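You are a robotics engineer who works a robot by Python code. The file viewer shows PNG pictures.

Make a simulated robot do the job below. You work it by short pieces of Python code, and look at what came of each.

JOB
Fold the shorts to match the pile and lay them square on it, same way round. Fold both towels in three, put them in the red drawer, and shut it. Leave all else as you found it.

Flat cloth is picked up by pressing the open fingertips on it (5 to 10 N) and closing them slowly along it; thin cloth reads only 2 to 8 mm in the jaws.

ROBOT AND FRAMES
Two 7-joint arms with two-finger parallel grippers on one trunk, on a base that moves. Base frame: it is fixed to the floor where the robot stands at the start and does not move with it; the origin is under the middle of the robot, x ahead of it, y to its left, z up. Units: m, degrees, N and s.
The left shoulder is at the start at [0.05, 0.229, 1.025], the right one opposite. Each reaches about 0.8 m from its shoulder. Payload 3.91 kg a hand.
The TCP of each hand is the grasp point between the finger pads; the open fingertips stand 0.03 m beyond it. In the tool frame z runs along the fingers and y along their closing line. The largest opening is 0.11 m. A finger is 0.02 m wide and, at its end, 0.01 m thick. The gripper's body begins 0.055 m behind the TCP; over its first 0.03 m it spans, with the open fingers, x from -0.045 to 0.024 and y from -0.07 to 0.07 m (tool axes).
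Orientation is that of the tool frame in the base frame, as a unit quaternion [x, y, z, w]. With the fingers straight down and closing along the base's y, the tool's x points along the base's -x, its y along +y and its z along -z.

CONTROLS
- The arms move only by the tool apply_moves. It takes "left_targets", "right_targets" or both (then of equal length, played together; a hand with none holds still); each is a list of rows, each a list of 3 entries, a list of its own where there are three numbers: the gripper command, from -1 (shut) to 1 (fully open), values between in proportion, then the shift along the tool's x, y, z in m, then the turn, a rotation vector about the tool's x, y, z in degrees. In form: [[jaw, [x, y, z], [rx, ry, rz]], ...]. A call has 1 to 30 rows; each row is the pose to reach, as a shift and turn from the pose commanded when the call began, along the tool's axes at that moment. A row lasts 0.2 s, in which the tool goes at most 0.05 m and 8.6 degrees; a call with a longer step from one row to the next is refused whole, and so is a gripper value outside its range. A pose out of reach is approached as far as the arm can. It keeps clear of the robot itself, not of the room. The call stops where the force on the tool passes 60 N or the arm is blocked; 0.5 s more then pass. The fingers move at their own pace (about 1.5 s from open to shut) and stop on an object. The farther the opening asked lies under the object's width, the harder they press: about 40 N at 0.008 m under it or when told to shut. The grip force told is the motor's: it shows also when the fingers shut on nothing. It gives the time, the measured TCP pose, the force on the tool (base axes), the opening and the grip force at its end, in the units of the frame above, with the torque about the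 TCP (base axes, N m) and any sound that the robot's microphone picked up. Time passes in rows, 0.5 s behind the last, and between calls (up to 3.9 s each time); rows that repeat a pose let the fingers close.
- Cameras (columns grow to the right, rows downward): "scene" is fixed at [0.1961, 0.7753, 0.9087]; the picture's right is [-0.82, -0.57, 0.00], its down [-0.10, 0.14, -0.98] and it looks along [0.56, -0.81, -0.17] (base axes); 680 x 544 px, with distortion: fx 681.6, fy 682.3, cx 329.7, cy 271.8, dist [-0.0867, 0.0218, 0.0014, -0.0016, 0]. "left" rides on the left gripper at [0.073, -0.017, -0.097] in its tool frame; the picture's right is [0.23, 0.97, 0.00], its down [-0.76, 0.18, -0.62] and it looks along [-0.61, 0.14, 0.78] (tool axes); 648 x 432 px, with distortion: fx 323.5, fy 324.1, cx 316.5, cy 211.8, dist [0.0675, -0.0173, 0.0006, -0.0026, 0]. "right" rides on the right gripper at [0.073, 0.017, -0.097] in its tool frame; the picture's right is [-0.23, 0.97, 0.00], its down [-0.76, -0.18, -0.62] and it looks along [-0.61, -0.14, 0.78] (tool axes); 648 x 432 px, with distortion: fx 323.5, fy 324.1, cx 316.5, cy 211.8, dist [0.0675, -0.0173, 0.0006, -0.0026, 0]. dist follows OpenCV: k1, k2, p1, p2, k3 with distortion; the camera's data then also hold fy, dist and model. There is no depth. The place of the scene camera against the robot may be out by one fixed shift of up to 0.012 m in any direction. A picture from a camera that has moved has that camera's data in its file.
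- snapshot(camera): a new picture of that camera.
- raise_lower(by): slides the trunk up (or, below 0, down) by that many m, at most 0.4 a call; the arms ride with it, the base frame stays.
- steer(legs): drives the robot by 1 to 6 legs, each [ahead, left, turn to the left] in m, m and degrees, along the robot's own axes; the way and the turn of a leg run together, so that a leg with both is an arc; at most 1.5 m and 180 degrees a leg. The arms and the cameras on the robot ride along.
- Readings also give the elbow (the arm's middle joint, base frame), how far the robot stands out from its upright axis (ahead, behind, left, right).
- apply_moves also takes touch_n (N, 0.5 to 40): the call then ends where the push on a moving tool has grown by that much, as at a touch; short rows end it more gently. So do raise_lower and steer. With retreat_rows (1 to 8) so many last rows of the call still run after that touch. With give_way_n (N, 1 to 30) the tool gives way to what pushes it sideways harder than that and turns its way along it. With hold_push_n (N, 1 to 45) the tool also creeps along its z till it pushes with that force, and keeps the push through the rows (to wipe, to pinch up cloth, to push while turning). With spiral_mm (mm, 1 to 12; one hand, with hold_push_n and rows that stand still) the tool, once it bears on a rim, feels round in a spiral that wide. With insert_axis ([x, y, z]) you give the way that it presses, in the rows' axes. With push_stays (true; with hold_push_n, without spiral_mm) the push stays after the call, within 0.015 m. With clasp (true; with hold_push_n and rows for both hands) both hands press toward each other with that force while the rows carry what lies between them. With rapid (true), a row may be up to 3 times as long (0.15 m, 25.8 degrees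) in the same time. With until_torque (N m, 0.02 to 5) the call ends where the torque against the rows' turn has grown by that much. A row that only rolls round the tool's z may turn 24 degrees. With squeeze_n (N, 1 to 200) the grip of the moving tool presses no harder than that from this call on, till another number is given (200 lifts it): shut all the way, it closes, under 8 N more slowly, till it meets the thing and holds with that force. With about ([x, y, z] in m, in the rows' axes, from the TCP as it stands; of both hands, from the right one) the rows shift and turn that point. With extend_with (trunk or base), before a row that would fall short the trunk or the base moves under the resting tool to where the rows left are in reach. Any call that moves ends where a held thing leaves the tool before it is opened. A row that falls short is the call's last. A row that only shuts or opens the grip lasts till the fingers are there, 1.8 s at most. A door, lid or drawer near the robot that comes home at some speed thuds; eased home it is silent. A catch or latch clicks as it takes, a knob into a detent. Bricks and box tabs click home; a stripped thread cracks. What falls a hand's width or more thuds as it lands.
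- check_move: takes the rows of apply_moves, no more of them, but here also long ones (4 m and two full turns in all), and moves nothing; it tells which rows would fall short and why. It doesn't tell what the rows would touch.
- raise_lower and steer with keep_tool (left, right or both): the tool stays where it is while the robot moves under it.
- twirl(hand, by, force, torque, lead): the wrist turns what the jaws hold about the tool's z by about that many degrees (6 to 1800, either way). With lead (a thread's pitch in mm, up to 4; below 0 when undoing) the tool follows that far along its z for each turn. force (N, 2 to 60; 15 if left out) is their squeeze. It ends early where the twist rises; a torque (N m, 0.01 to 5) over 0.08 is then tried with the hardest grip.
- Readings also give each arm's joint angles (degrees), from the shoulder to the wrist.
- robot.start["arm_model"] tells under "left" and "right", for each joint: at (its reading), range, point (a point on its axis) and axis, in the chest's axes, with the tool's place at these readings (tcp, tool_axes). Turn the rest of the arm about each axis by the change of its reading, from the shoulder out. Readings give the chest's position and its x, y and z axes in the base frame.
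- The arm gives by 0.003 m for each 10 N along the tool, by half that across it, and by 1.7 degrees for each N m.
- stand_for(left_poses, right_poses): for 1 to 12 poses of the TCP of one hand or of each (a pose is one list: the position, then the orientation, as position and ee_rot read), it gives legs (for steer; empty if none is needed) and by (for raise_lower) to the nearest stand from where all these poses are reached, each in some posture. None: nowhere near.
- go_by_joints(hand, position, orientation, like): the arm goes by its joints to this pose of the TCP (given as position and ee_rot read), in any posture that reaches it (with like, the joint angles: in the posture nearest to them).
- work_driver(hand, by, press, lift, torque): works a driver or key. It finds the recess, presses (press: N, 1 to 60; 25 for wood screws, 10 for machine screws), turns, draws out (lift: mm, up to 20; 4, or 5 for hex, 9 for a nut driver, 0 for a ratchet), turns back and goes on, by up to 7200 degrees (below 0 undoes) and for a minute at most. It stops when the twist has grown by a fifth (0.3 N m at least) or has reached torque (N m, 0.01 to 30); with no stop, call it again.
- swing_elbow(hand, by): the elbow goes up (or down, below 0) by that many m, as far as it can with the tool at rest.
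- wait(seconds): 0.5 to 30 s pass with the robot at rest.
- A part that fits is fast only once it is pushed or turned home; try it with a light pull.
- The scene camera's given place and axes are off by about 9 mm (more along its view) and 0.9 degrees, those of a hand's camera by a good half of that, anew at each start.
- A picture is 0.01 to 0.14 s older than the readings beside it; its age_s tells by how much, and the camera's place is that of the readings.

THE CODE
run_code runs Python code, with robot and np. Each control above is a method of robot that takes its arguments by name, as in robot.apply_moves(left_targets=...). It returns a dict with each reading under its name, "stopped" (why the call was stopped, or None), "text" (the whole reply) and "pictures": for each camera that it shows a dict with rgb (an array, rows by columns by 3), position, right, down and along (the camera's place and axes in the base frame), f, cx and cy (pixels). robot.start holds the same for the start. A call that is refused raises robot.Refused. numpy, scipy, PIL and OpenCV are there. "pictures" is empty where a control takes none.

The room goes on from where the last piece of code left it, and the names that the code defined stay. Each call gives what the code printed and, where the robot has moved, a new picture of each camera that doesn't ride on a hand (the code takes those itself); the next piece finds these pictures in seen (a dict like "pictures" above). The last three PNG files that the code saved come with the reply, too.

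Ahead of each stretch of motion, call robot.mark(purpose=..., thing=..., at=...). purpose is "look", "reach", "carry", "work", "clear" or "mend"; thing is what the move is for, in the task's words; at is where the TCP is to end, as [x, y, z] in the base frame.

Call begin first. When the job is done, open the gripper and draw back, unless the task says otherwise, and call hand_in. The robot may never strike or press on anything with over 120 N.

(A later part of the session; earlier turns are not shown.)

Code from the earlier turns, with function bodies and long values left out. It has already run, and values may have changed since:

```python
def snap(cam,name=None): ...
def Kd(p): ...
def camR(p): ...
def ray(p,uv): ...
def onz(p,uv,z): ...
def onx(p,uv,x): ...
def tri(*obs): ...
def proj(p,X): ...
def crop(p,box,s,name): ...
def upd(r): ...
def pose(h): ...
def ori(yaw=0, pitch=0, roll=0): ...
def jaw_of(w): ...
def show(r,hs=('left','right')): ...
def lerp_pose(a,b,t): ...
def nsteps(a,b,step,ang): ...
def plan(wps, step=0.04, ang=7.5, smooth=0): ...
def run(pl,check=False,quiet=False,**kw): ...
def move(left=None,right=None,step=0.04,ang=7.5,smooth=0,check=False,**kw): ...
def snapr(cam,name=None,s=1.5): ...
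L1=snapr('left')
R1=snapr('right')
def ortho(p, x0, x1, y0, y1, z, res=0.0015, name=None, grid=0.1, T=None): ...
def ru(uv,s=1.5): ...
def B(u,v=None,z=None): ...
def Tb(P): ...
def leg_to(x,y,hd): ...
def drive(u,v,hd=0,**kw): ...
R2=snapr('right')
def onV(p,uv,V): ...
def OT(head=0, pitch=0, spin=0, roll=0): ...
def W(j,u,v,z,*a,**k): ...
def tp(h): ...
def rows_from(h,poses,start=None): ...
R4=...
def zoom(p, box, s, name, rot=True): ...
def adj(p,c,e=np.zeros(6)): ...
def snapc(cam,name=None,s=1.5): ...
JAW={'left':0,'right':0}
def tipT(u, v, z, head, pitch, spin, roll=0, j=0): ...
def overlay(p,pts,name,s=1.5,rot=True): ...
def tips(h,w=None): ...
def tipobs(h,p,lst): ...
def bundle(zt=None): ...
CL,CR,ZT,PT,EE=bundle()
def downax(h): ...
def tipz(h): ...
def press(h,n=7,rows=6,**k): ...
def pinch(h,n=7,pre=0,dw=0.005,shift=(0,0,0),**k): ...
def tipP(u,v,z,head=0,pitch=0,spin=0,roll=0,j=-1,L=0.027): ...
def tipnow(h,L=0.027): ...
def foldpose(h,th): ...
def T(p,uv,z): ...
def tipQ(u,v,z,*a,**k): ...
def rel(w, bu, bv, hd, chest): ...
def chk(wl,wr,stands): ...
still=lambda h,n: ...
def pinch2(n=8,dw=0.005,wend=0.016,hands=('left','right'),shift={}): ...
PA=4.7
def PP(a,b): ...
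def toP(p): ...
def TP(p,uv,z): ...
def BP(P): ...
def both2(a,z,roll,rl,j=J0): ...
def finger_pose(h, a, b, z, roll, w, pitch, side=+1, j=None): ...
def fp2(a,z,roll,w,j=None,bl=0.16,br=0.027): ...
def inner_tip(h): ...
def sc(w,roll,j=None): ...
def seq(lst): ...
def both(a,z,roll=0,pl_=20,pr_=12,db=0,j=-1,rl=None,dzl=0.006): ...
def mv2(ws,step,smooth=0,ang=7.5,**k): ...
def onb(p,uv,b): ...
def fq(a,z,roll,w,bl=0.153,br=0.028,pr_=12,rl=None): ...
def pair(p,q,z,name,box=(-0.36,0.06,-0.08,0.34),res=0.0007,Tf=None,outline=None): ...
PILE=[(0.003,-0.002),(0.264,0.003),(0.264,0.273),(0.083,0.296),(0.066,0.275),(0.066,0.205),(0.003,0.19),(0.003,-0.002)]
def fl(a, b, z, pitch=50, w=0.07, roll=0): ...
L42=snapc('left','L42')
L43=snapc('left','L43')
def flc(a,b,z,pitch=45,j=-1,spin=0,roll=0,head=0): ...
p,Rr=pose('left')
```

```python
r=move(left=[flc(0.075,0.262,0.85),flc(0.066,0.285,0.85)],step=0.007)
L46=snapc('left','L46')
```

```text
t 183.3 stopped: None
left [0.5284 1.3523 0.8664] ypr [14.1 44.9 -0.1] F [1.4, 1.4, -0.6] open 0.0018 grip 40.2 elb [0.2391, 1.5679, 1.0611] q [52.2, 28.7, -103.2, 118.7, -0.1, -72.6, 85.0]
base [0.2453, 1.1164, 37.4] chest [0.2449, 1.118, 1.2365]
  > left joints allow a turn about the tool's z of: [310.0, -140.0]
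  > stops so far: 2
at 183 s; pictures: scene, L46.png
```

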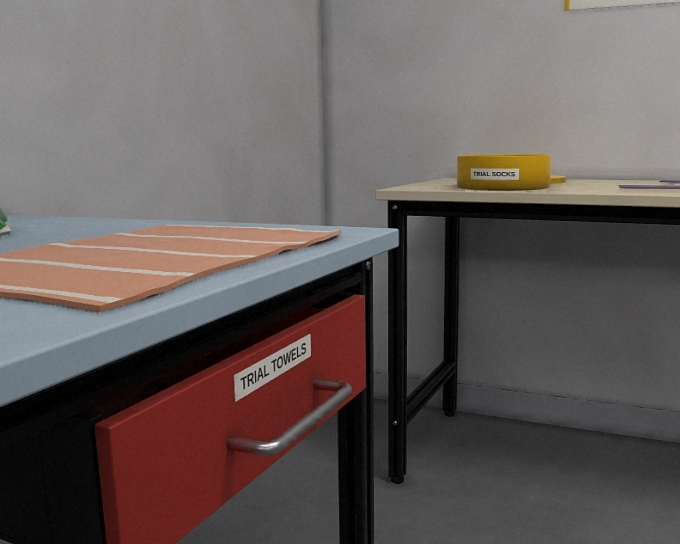

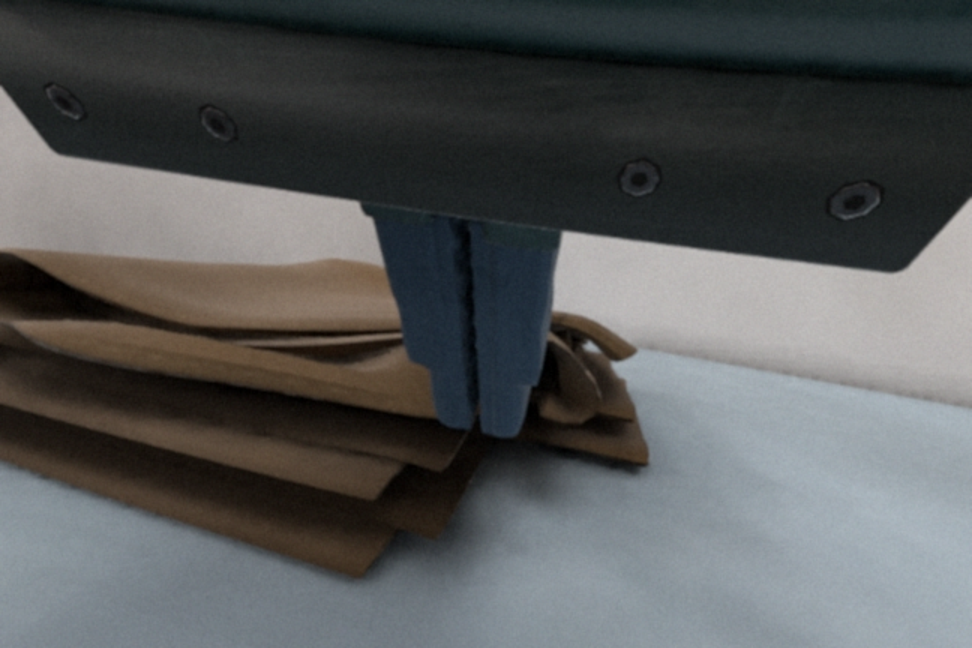

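```python
R46=snapc('right','R46')
J3=jaw_of(0.03)
r=move(left=[flc(0.066,0.285,0.847,j=J3)],quiet=True)
r=move(left=[flc(0.062,0.31,0.86,42,j=J3),flc(0.06,0.30,0.895,25,j=jaw_of(0.07))],step=[0.012,0.02])
L47=snapc('left','L47');R47=snapc('right','R47');zoom(L47,(330,300,690,540),5,'c2')
```

```text
t 185.7 stopped: None
left [0.5226 1.3441 0.9184] ypr [13.9 24.9  0.1] F [-0.1, 0.2, -0.6] open 0.0697 grip 0.1 elb [0.2769, 1.5739, 1.0979] q [61.4, 25.1, -93.3, 121.3, 35.9, -83.6, 74.5]
base [0.2453, 1.1164, 37.4] chest [0.245, 1.1177, 1.2375]
  > left joints allow a turn about the tool's z of: [300.0, -150.0]
  > stops so far: 2
at 186 s; pictures: scene, L47.png, R47.png, c2.png
```

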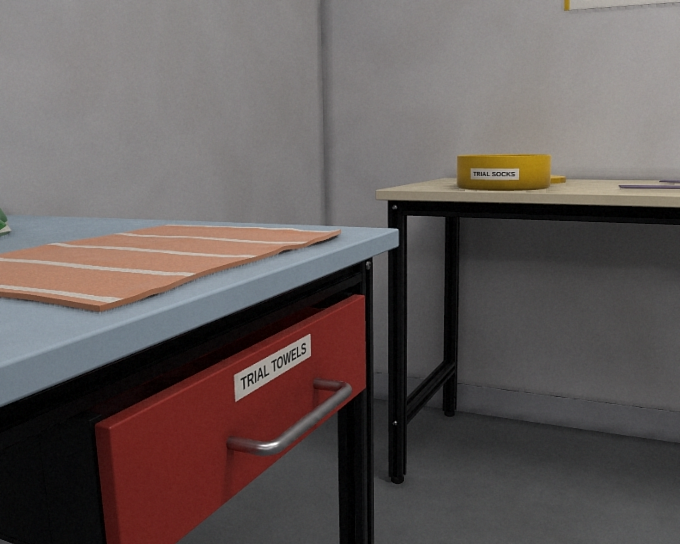

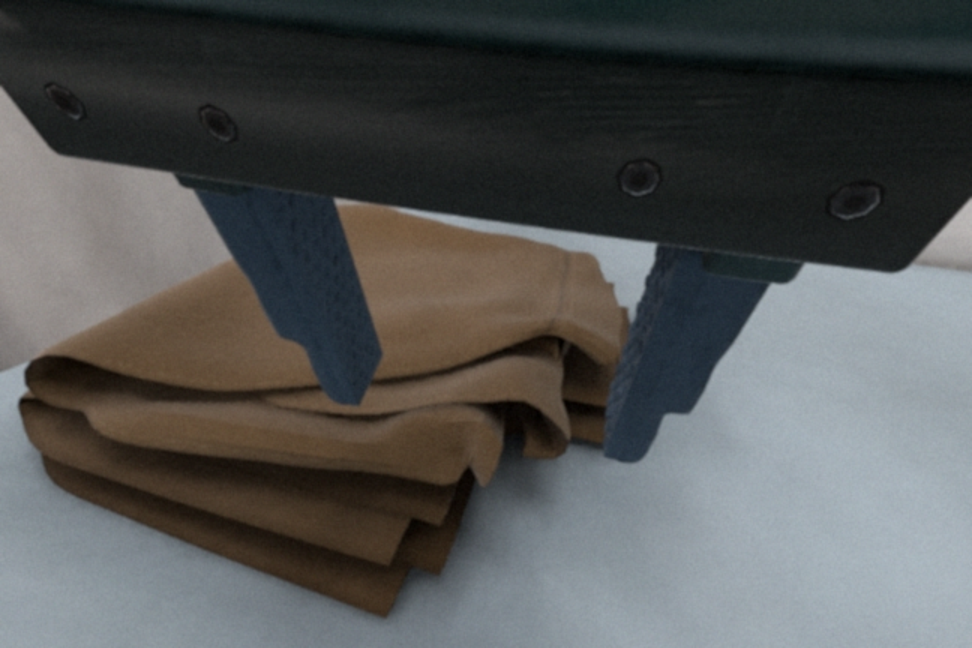

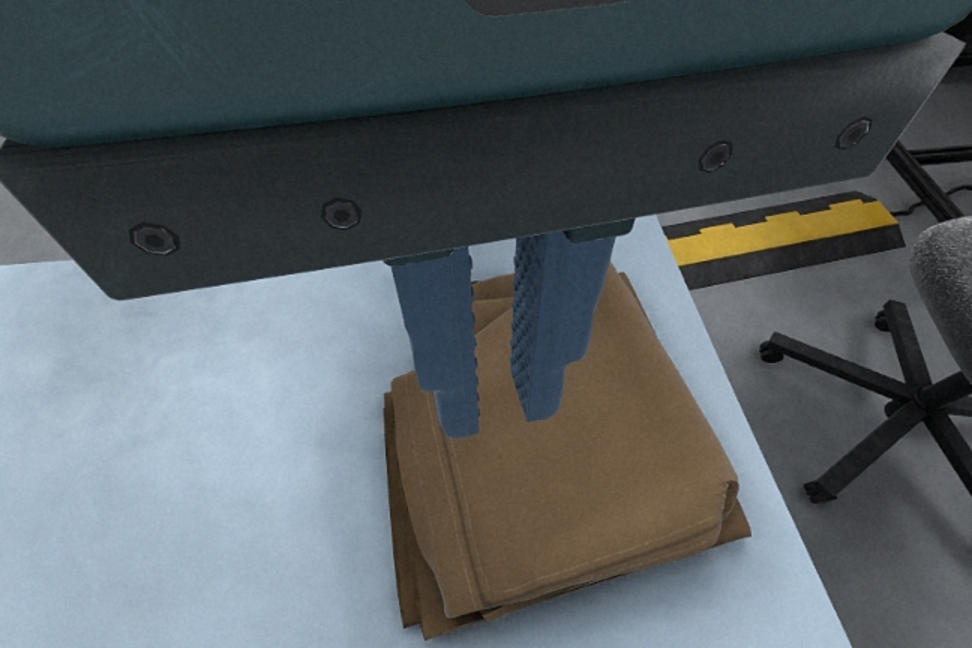

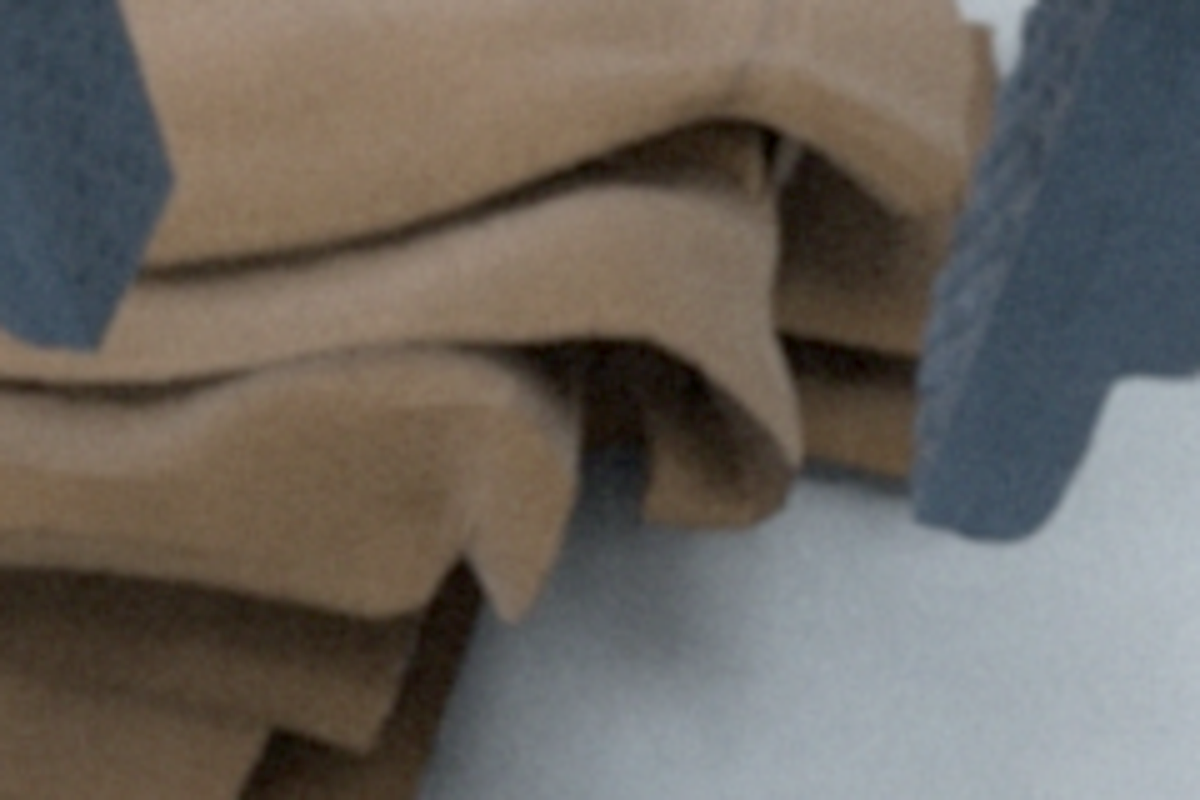

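```python
pair(L47,R47,0.845,'c2',outline=PILE)
zoom(R2,(600,411,852,564),7,'c1')
R2c=adj(R2,CR,EE['R2']);R1c=adj(R1,CR,EE['R1']);L1c=adj(L1,CL,EE['L1'])
for n,a,b,c in[('front right corner',(478,411),(759,545),(913,626)),('left corner',(404,392),(621,483),(781,527))]:
    X,e=tri((R1c,ru(a)),(R2c,ru(b)),(L1c,ru(c)));print(n,Tb(X),e)
print('orange',[T(R1c,uv,0.802) for uv in[(322,479),(577,476)]],[T(adj(R4,CR,EE['R4']),uv,0.802) for uv in[(200,310),(203,617)]])
```

```text
front right corner [0.4891 0.2635 0.805 ] [0.0017, 0.0008, 0.0024]
left corner [0.5638 0.4321 0.8052] [0.0013, 0.0012, 0.0014]
orange [array([0.3186, 0.5035, 0.802 ]), array([0.3259, 0.0841, 0.802 ])] [array([0.0416, 0.5104, 0.802 ]), array([0.3179, 0.5036, 0.802 ])]
at 186 s; pictures: c2.png, c1.png
```

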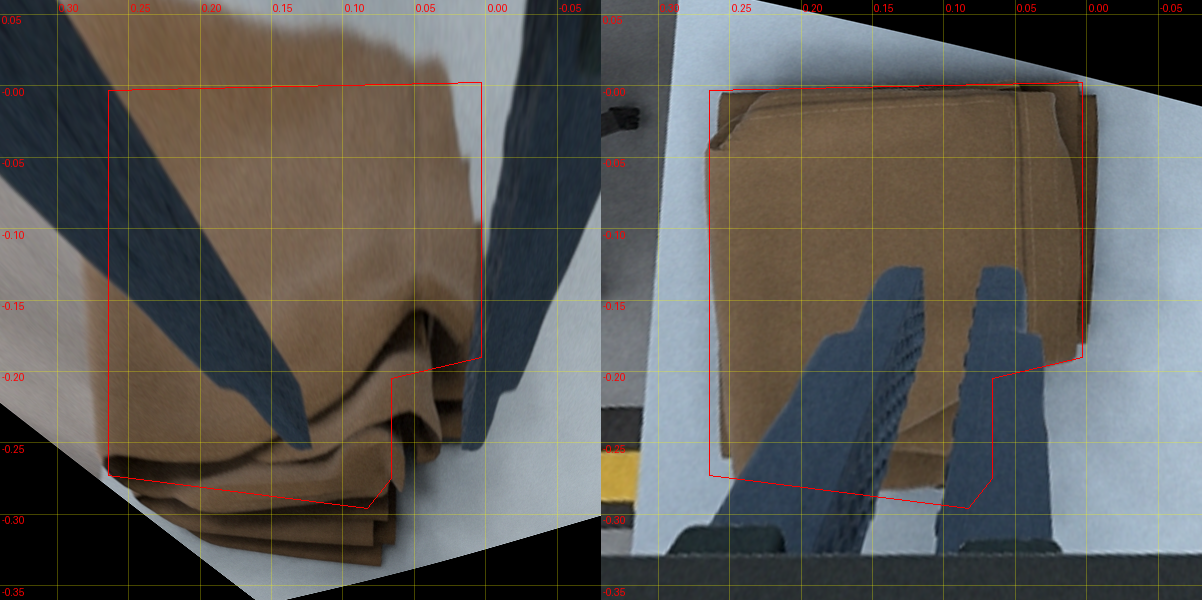

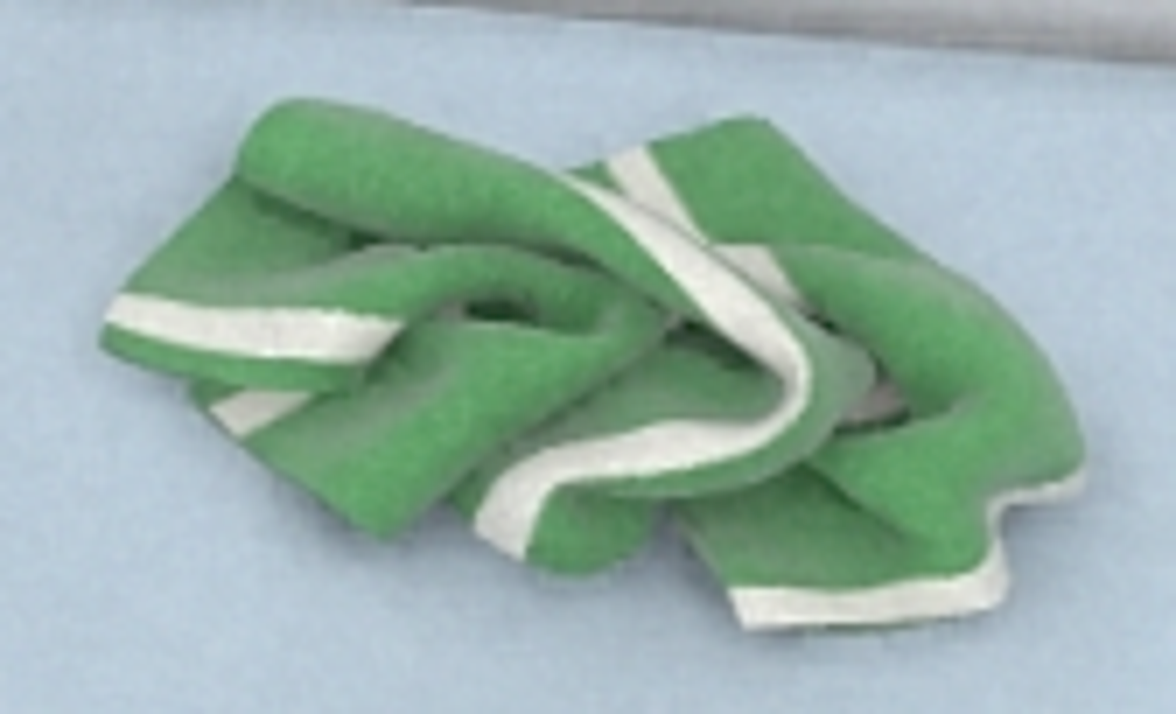

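```python
robot.mark(purpose='reach',thing='green towel',at=list(B(0.52,0.44,0.98)))
J5=jaw_of(0.05)
r=move(left=[tipQ(0.08,1.50,1.16,20,8,0,0,j=J5)],right=[tipQ(0.36,1.22,1.15,20,20,-180,0,j=J5)],step=0.045)
L48=snapc('left','L48');R48=snapc('right','R48')
r=upd(robot.raise_lower(by=-0.15));show(r)
r=drive(-0.19,0.76,15)
print(tipnow('left'),tipnow('right'))
```

```text
t 187.7 stopped: None
left [0.4749 1.456  1.1894] ypr [29.4  8.3 -0.3] F [-0.1, 0.3, -0.4] open 0.0497 grip 0.1 elb [0.2251, 1.6249, 1.296] q [102.4, 40.2, -76.4, 116.7, 100.8, -101.6, 70.1]
right [0.7918 1.2224 1.1784] ypr [-150.7  -20.2    0.1] F [0.0, 0.0, 0.1] open 0.0502 grip 0.0 elb [0.727, 0.9038, 1.265] q [96.4, 52.5, -76.1, 105.6, -98.9, 97.3, 59.3]
base [0.2453, 1.1164, 37.4] chest [0.245, 1.1181, 1.2377]
  > left joints allow a turn about the tool's z of: [240.0, -100.0]
  > right joints allow a turn about the tool's z of: [110.0, -230.0]
  > stops so far: 2
t 190.1 stopped: None
left [0.4747 1.4555 1.0398] ypr [29.3  8.3 -0.3] F [0.0, 0.1, -0.5] open 0.0497 grip 0.0 elb [0.2249, 1.6241, 1.1459] q [102.5, 40.2, -76.4, 116.7, 100.8, -101.6, 70.1]
right [0.7917 1.2225 1.0285] ypr [-150.7  -20.2    0.1] F [-0.4, -0.4, 0.4] open 0.0502 grip 0.0 elb [0.727, 0.904, 1.1151] q [96.5, 52.3, -76.0, 105.4, -98.9, 97.5, 59.2]
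base [0.2453, 1.1163, 37.4] chest [0.2447, 1.1177, 1.087]
  > stops so far: 2
t 194.4 stopped: None
left [0.6323 0.9664 1.0388] ypr [16.6  8.3 -0.2] F [0.0, 0.2, -0.5] open 0.0497 grip 0.0 elb [0.426, 1.186, 1.1458] q [102.5, 40.2, -76.5, 116.7, 100.8, -101.6, 70.1]
right [0.8901 0.669  1.0279] ypr [-163.5  -20.3    0. ] F [-0.1, 0.0, 0.0] open 0.0502 grip 0.0 elb [0.7561, 0.3731, 1.1149] q [96.4, 52.4, -76.1, 105.4, -98.9, 97.4, 59.2]
base [0.3345, 0.6829, 24.7] chest [0.3334, 0.6878, 1.0871]
  > stops so far: 2
base in table frame [-0.1884  0.7583  0.    ]
[0.1552 0.9904 1.0121] [0.3669 0.656  1.0026]
at 194 s; pictures: scene, L48.png, R48.png
```

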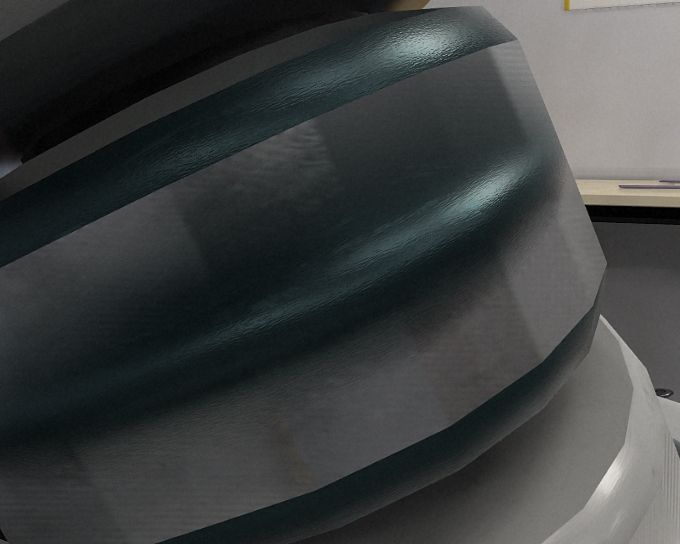

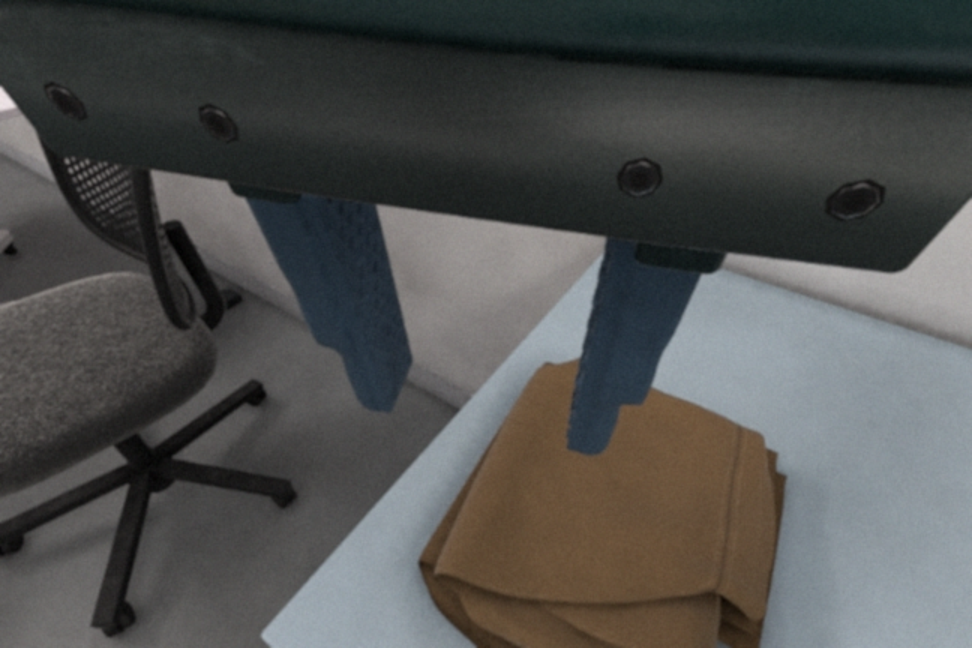

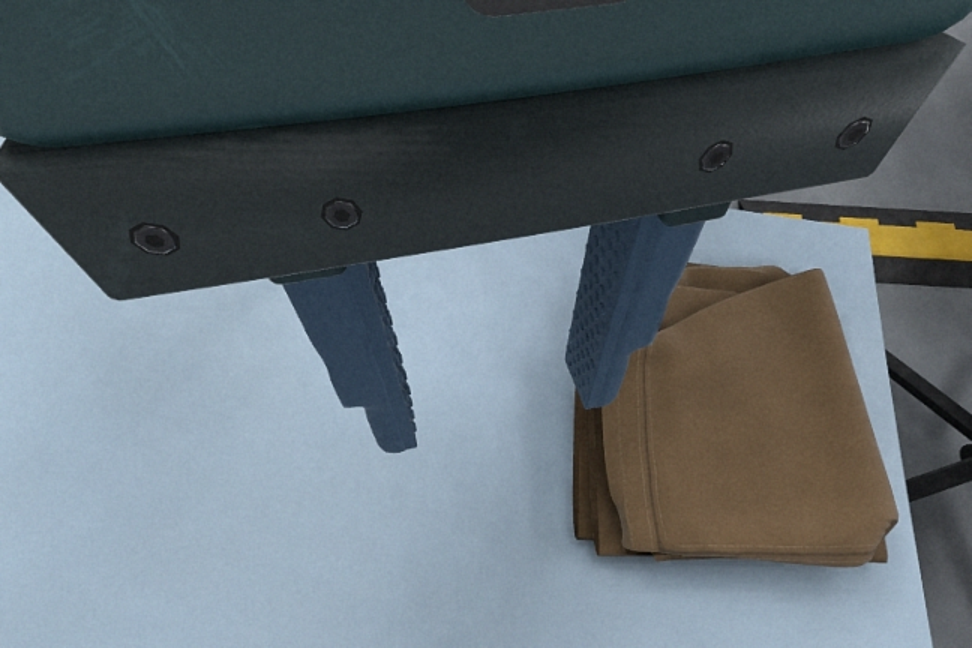

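```python
w=tipQ(0.51,0.43,0.97,-20,42,-180,0,j=jaw_of(0.09))
r=move(right=[w],step=0.04,check=True)
if 'every row' in r['text']:
    r=move(right=[w],step=0.04)
    R50=snapc('right','R50')
    ortho(R50,0.42,0.78,0.12,0.56,0.815,0.0005,'oR',0.05,T=B);
```

```text
7 rows: every row is in reach
t 196.7 stopped: None
right [1.057  0.4753 0.9927] ypr [169.4 -41.8   0.3] F [0.0, 0.3, -0.1] open 0.0902 grip 0.1 elb [0.712, 0.3, 1.0877] q [89.2, 68.3, -80.4, 89.7, -125.5, 75.9, 58.4]
base [0.3345, 0.6826, 24.7] chest [0.3333, 0.6874, 1.0869]
  > right joints allow a turn about the tool's z of: [120.0, -230.0]
  > stops so far: 2
at 197 s; pictures: scene, R50.png, oR.png
```

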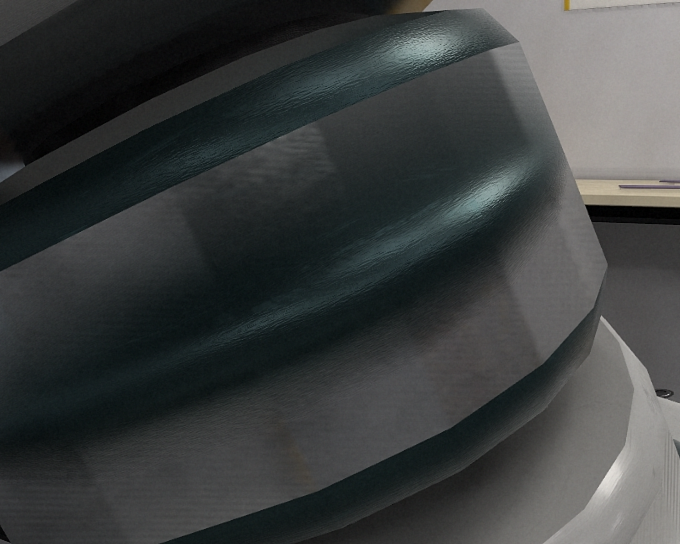

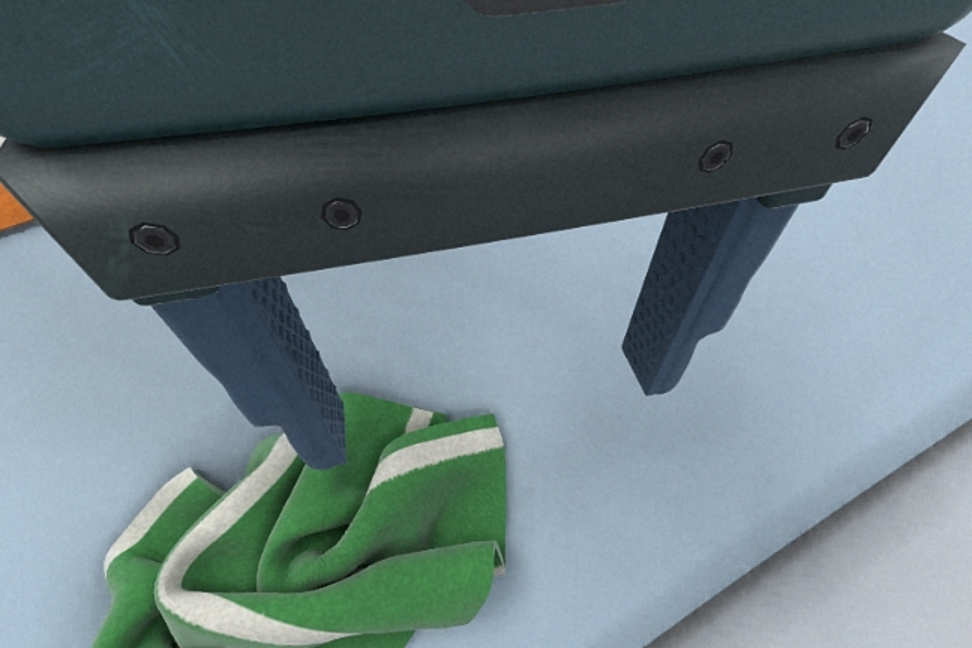

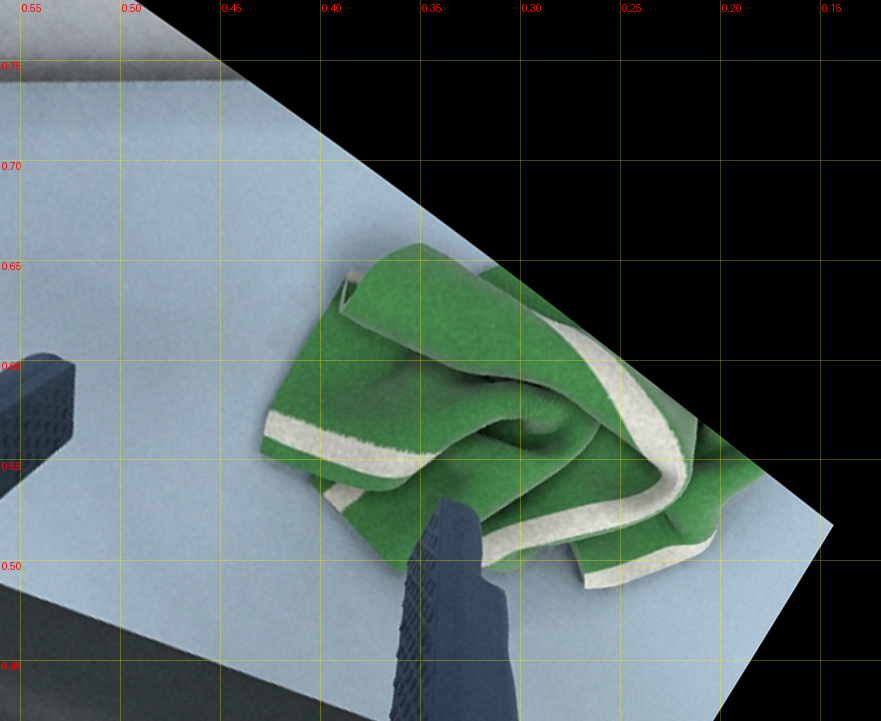

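```python
A=T(R50,(493,414),0.804);print(A)
bis=np.array([np.cos(np.radians(-67)),np.sin(np.radians(-67))])
c=A[:2]+bis*0.031
w=tipT(c[0],c[1],0.845,20,30,-180,j=jaw_of(0.032))
r=move(right=[w],step=0.03,check=True)
if 'every row' in r['text']:
    r=move(right=[w],step=0.03)
    R51=snapc('right','R51')
    ortho(R51,0.49,0.66,0.30,0.50,0.803,0.00025,'oR',0.02,T=B);print(c)
```

```text
[0.5574 0.4303 0.804 ]
6 rows: every row is in reach
t 198.4 stopped: None
right [1.1341 0.4509 0.8748] ypr [-150.4  -30.    -0.2] F [0.0, -0.6, 0.8] open 0.0317 grip 0.0 elb [0.7529, 0.368, 1.0511] q [78.5, 53.2, -75.2, 39.8, -87.5, 60.1, -22.3]
base [0.3345, 0.6826, 24.7] chest [0.3332, 0.6874, 1.0869]
  > right joints allow a turn about the tool's z of: [190.0, -150.0]
  > stops so far: 2
[0.5695 0.4017]
at 198 s; pictures: scene, R51.png, oR.png
```

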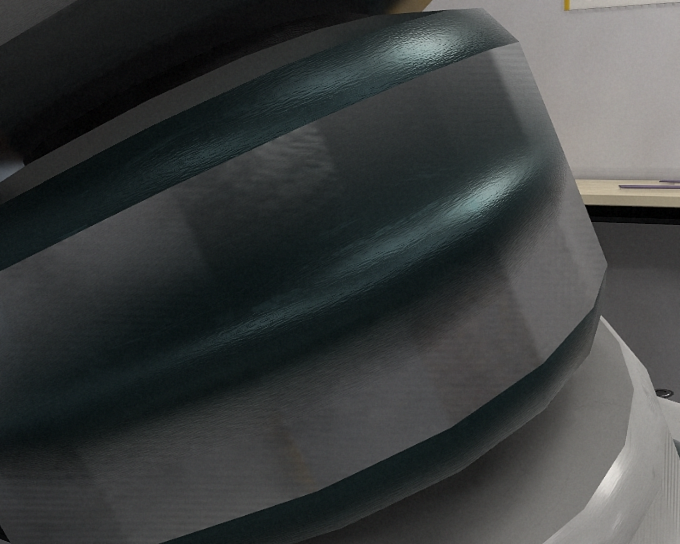

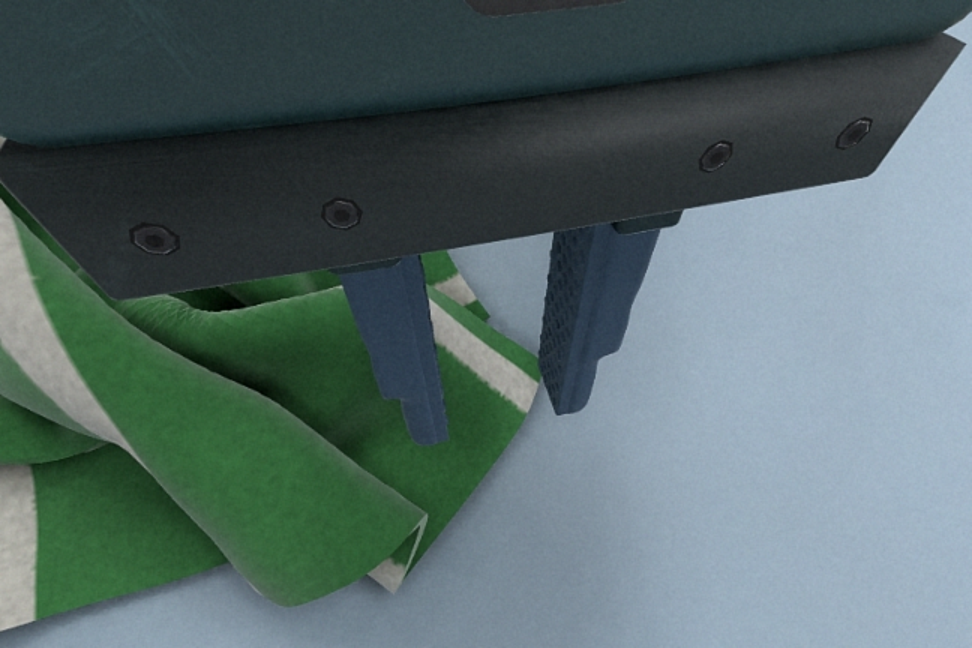

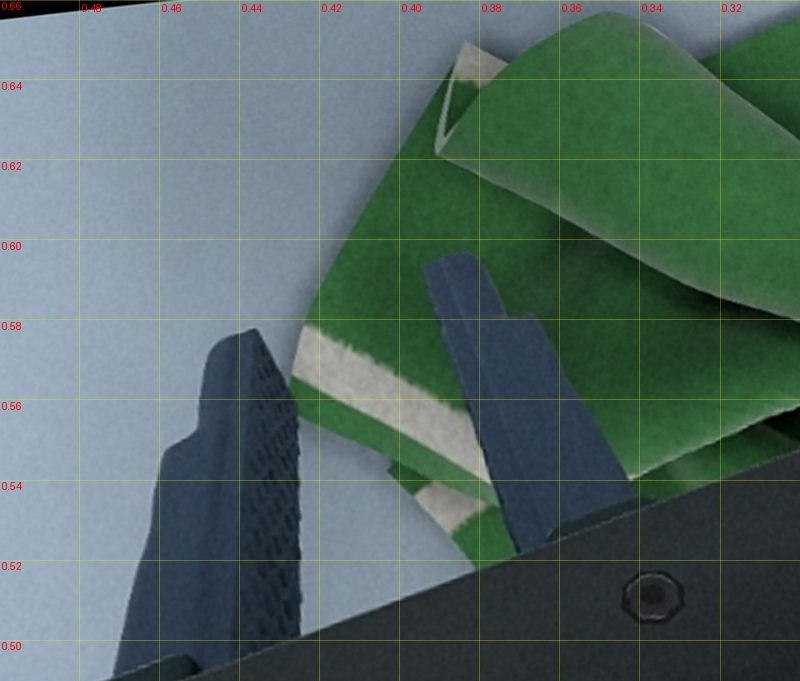

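```python
print(tipnow('right',0.03), JAW)
r=move(right=[tipT(0.571,0.400,0.813,20,30,-180,j=jaw_of(0.034))],step=0.012)
r=press('right',7,7)
R52=snapc('right','R52')
```

```text
[0.5772 0.4055 0.8488] {'left': -0.09090909090909083, 'right': -0.4181818181818182}
t 199.5 stopped: None
right [1.1353 0.4486 0.8433] ypr [-150.9  -30.1    0.4] F [0.0, -0.6, 0.7] open 0.0346 grip 0.2 elb [0.7538, 0.3729, 1.0389] q [75.1, 51.8, -74.9, 37.5, -86.9, 56.5, -23.4]
base [0.3345, 0.6826, 24.7] chest [0.3333, 0.6874, 1.0869]
  > right joints allow a turn about the tool's z of: [190.0, -140.0]
  > stops so far: 2
t 201.5 stopped: None
right [1.1356 0.449  0.8294] ypr [-150.9  -30.3    0.3] F [-0.1, -0.7, 4.0] open 0.0338 grip 0.1 elb [0.7541, 0.3771, 1.0321] q [73.4, 51.0, -74.5, 36.1, -86.1, 54.8, -24.7]
base [0.3345, 0.6826, 24.7] chest [0.3329, 0.6874, 1.0869]
  > right joints allow a turn about the tool's z of: [190.0, -140.0]
  > stops so far: 2
tcp [0.5643 0.398  0.8294] tipz 0.7983700884025996
at 202 s; pictures: scene, R52.png
```

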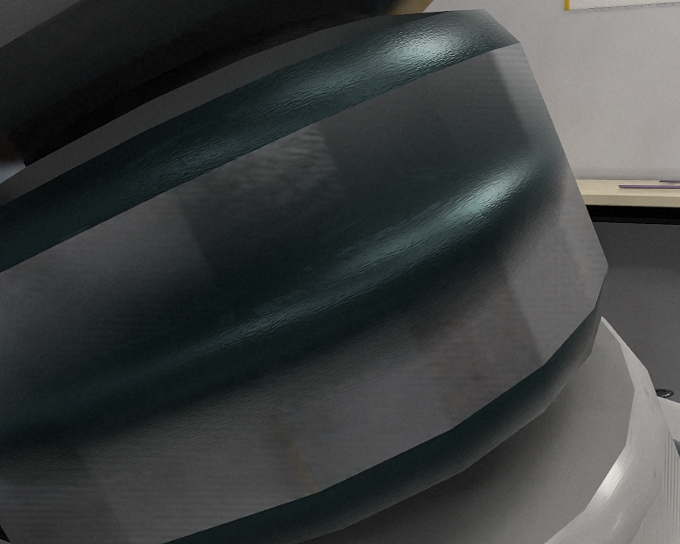

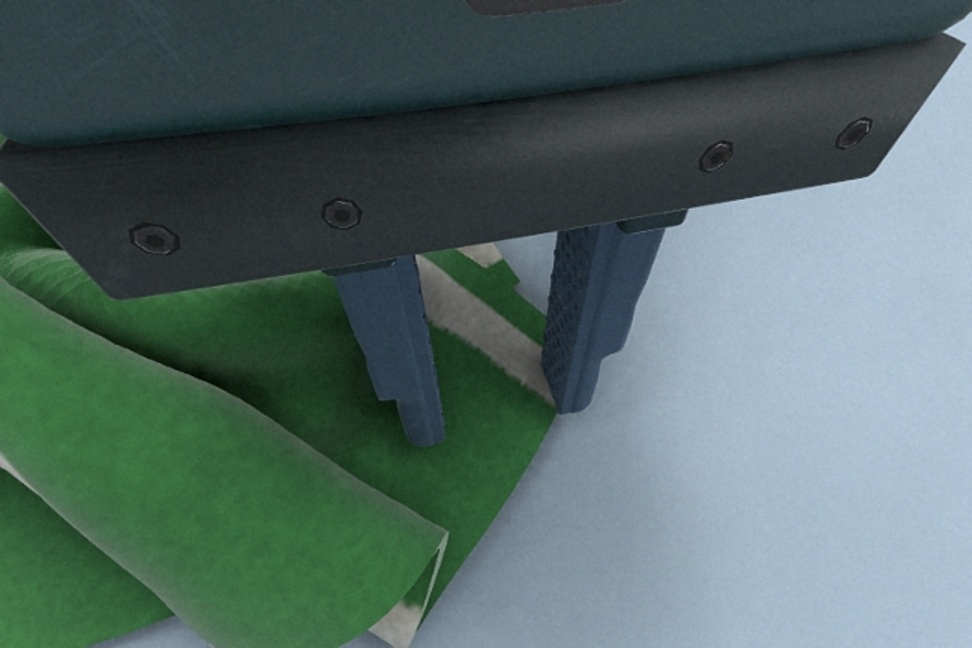

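```python
r=pinch('right',7,3)
R53=snapc('right','R53')
robot.mark(purpose='carry',thing='green towel to the free part of the table',at=list(B(0.25,0.75,1.15)))
r=move(right=[tipQ(0.565,0.415,0.83,20,28,-180),tipQ(0.54,0.46,0.89,20,22,-180)],step=[0.012,0.025])
R54=snapc('right','R54')
```

```text
t 204.9 stopped: None
right [1.1356 0.449  0.8289] ypr [-151.1  -30.7    0. ] F [0.3, 0.6, 6.6] open 0.0044 grip 40.0 elb [0.7539, 0.377, 1.0309] q [73.1, 51.0, -74.2, 36.0, -85.8, 54.5, -24.9]
base [0.3345, 0.6826, 24.7] chest [0.3328, 0.6876, 1.0866]
  > right joints allow a turn about the tool's z of: [190.0, -140.0]
  > stops so far: 2
tcp [0.5643 0.398  0.8289] tipz 0.7979933894748628
t 206.8 stopped: None
right [1.0919 0.5004 0.9139] ypr [-150.7  -21.5    0.1] F [0.0, -0.5, 0.7] open 0.0044 grip 39.9 elb [0.751, 0.359, 1.073] q [84.6, 55.3, -78.8, 56.1, -94.8, 72.5, -4.5]
base [0.3345, 0.6826, 24.7] chest [0.3335, 0.6873, 1.0868]
  > right joints allow a turn about the tool's z of: [170.0, -160.0]
  > stops so far: 2
at 207 s; pictures: scene, R53.png, R54.png
```

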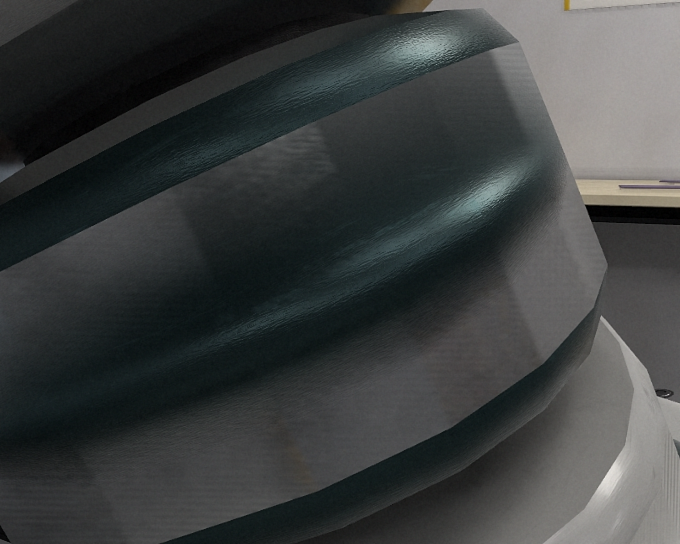

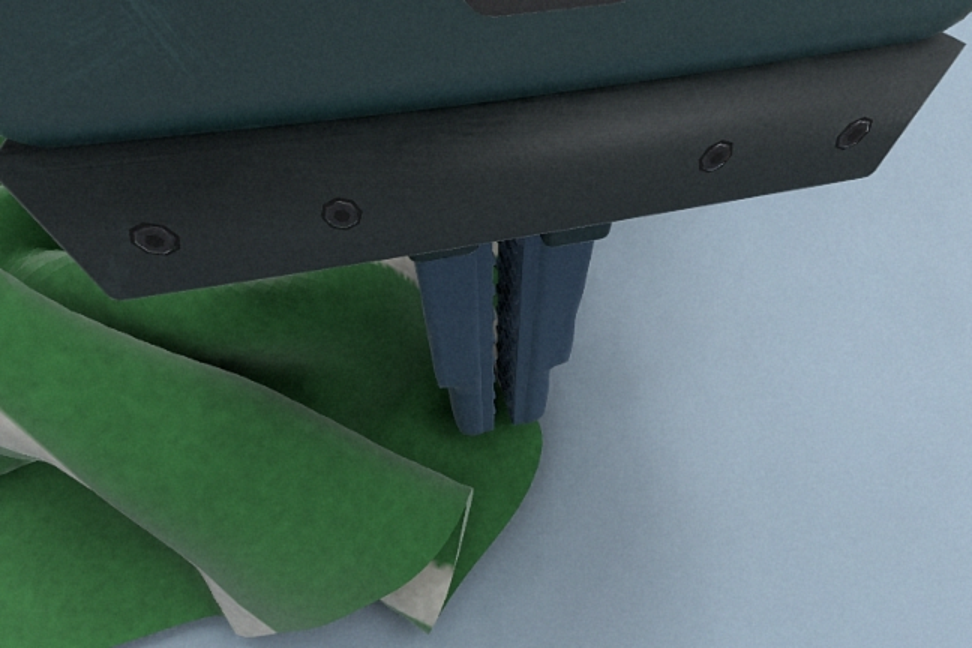

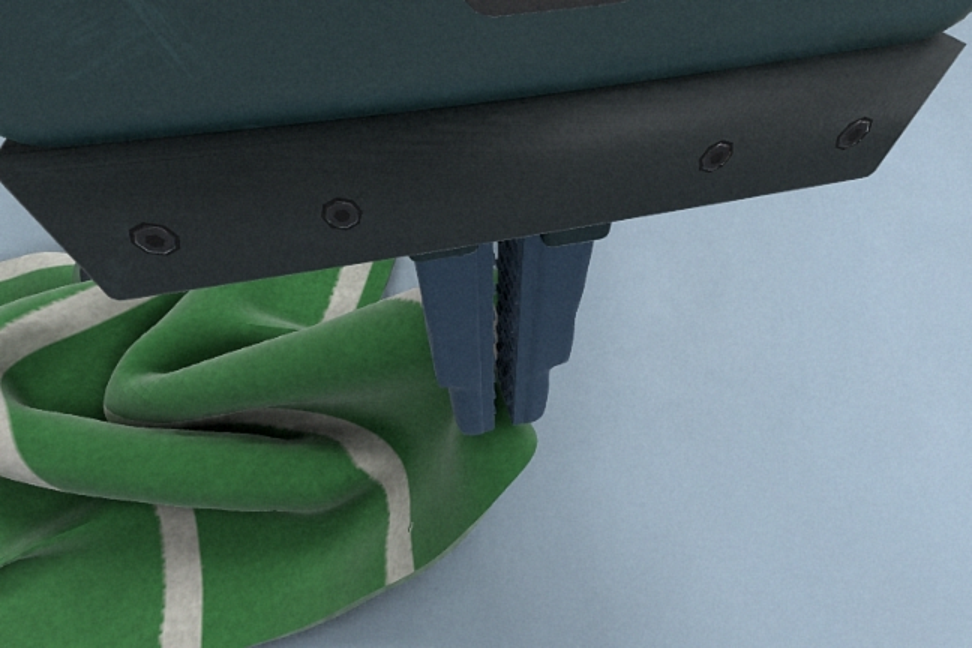

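```python
JW=jaw_of(0.07)
wr=[tipQ(0.50,0.60,0.98,20,22,-180),tipQ(0.42,0.73,1.13,18,28,-180),tipQ(0.33,0.76,1.30,15,40,-180)]
wl=[tipQ(0.15,1.03,1.02,-12,25,0,j=JW),tipQ(0.15,1.05,1.03,-35,43,0,j=JW),tipQ(0.15,1.05,1.04,-55,60,0,j=JW)]
r=move(left=wl,right=wr,step=0.026,smooth=2,check=True)
if 'every row' in r['text']:
    r=move(left=wl,right=wr,step=0.026,smooth=2)
    L55=snapc('left','L55');R55=snapc('right','R55')
```

```text
24 rows: every row is in reach
t 212.3 stopped: None
left [0.6035 1.0446 1.0545] ypr [-45.7  60.1   0.1] F [-0.4, 0.1, -1.1] open 0.0686 grip 0.0 elb [0.199, 1.215, 1.0849] q [76.7, 84.5, -63.3, 123.1, 131.4, -51.6, -40.4]
right [0.8275 0.7594 1.3227] ypr [-155.   -40.     0.4] F [0.4, -0.7, 0.4] open 0.0042 grip 39.6 elb [0.706, 0.466, 1.291] q [135.5, 27.9, -80.9, 78.6, -87.6, 102.4, 51.1]
base [0.3345, 0.6826, 24.7] chest [0.3336, 0.6873, 1.0868]
  > left joints allow a turn about the tool's z of: [130.0, -210.0]
  > right joints allow a turn about the tool's z of: [120.0, -220.0]
  > stops so far: 2
at 214 s; pictures: scene, L55.png, R55.png
```

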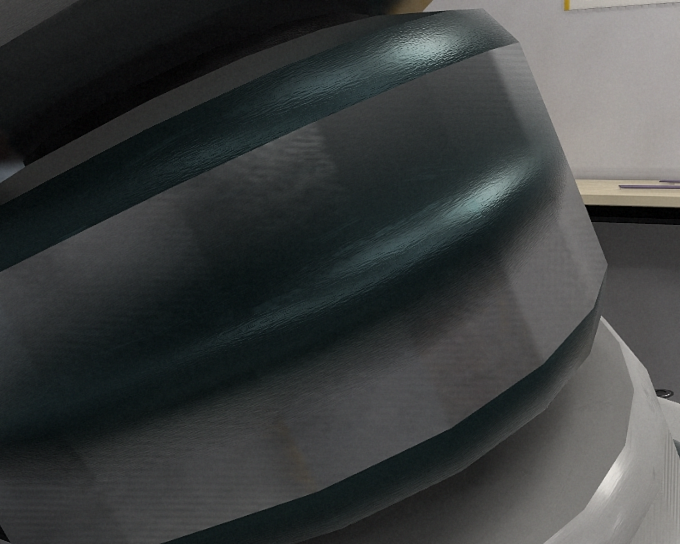

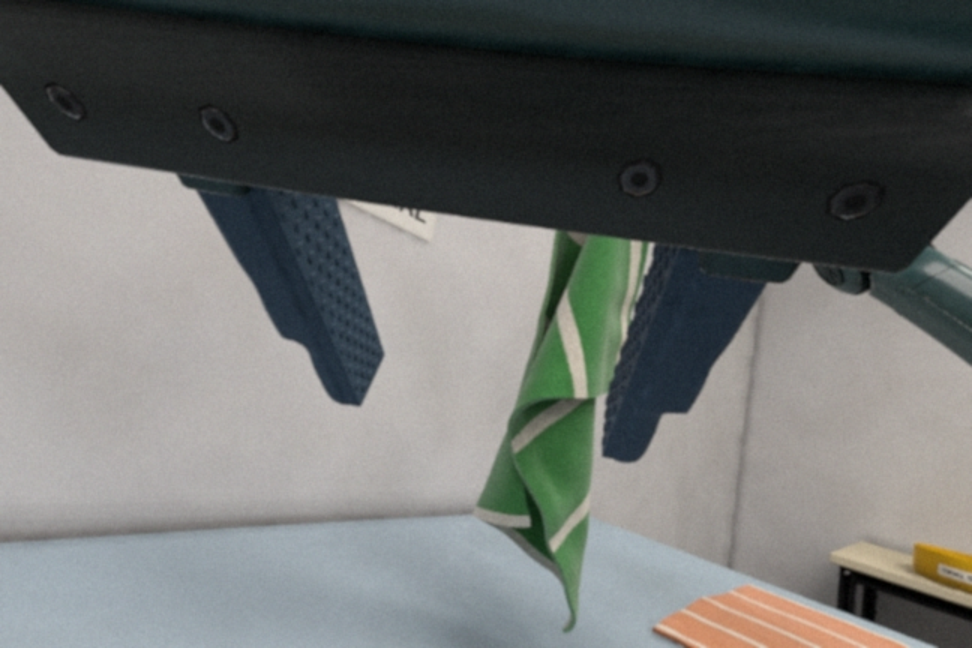

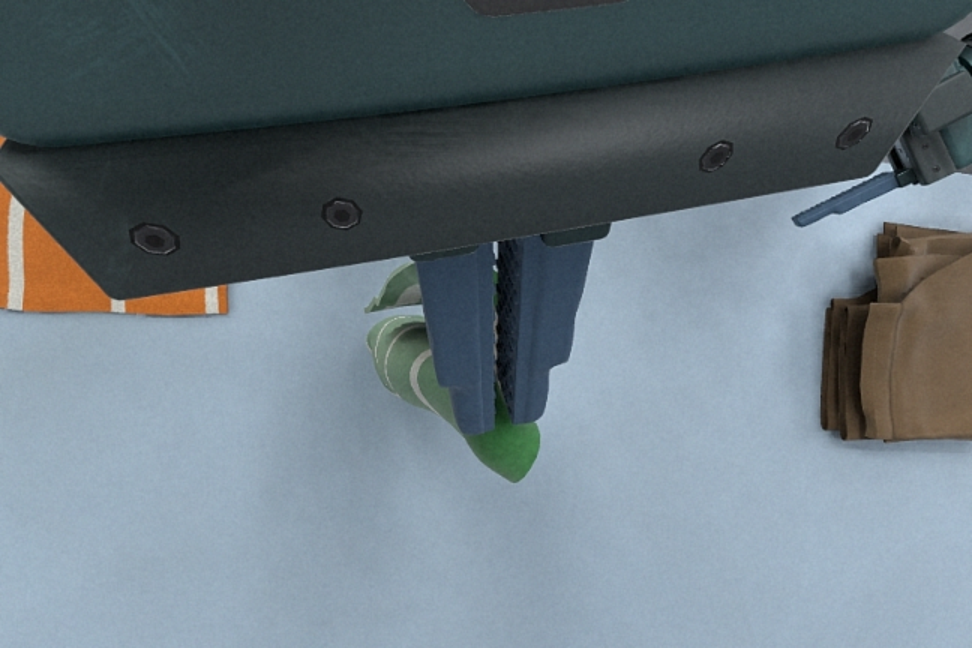

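```python
zoom(L55,(450,225,690,645),4,'c1');zoom(R55,(345,240,555,495),6,'c2')
# where the tip seen from above would lie in the left picture
o,v=ray(R55,ru((365,311)))
for z in(1.10,1.07,1.04,1.01,0.95,0.9):
    X=o+v*(z-o[2])/v[2];uv=proj(L55,X)[0];print(z,Tb(X),((647-uv[0]+0.5)*1.5,(431-uv[1]+0.5)*1.5))
o,v=ray(L55,ru((476,512)))
for d in(0.35,0.4,0.45,0.5,0.55):
    X=o+v*d;uv=proj(R55,X)[0];print('D',Tb(X),((647-uv[0]+0.5)*1.5,(431-uv[1]+0.5)*1.5))
```

```text
1.1 [0.303  0.6954 1.1   ] (np.float64(621.5029038906221), np.float64(365.86165439106577))
1.07 [0.3026 0.6919 1.07  ] (np.float64(619.164941570833), np.float64(394.97834658684894))
1.04 [0.3021 0.6885 1.04  ] (np.float64(616.8688468165761), np.float64(424.41055015286054))
1.01 [0.3017 0.6851 1.01  ] (np.float64(614.6109903297968), np.float64(454.2024203708279))
0.95 [0.3008 0.6782 0.95  ] (np.float64(610.1918249634367), np.float64(515.0390200991844))
0.9 [0.3001 0.6725 0.9   ] (np.float64(606.5812059424721), np.float64(567.205806614039))
D [0.2806 0.9001 0.9653] (np.float64(586.4112061986923), np.float64(310.59356106044345))
D [0.3132 0.8638 0.9546] (np.float64(546.8105884281737), np.float64(339.13243399419974))
D [0.3459 0.8275 0.9439] (np.float64(508.19985906509544), np.float64(367.0286986841532))
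D [0.3786 0.7912 0.9332] (np.float64(470.4000880602908), np.float64(394.40797416765224))
D [0.4113 0.7549 0.9225] (np.float64(433.2514761005154), np.float64(421.3806435862235))
at 214 s; pictures: c1.png, c2.png
```

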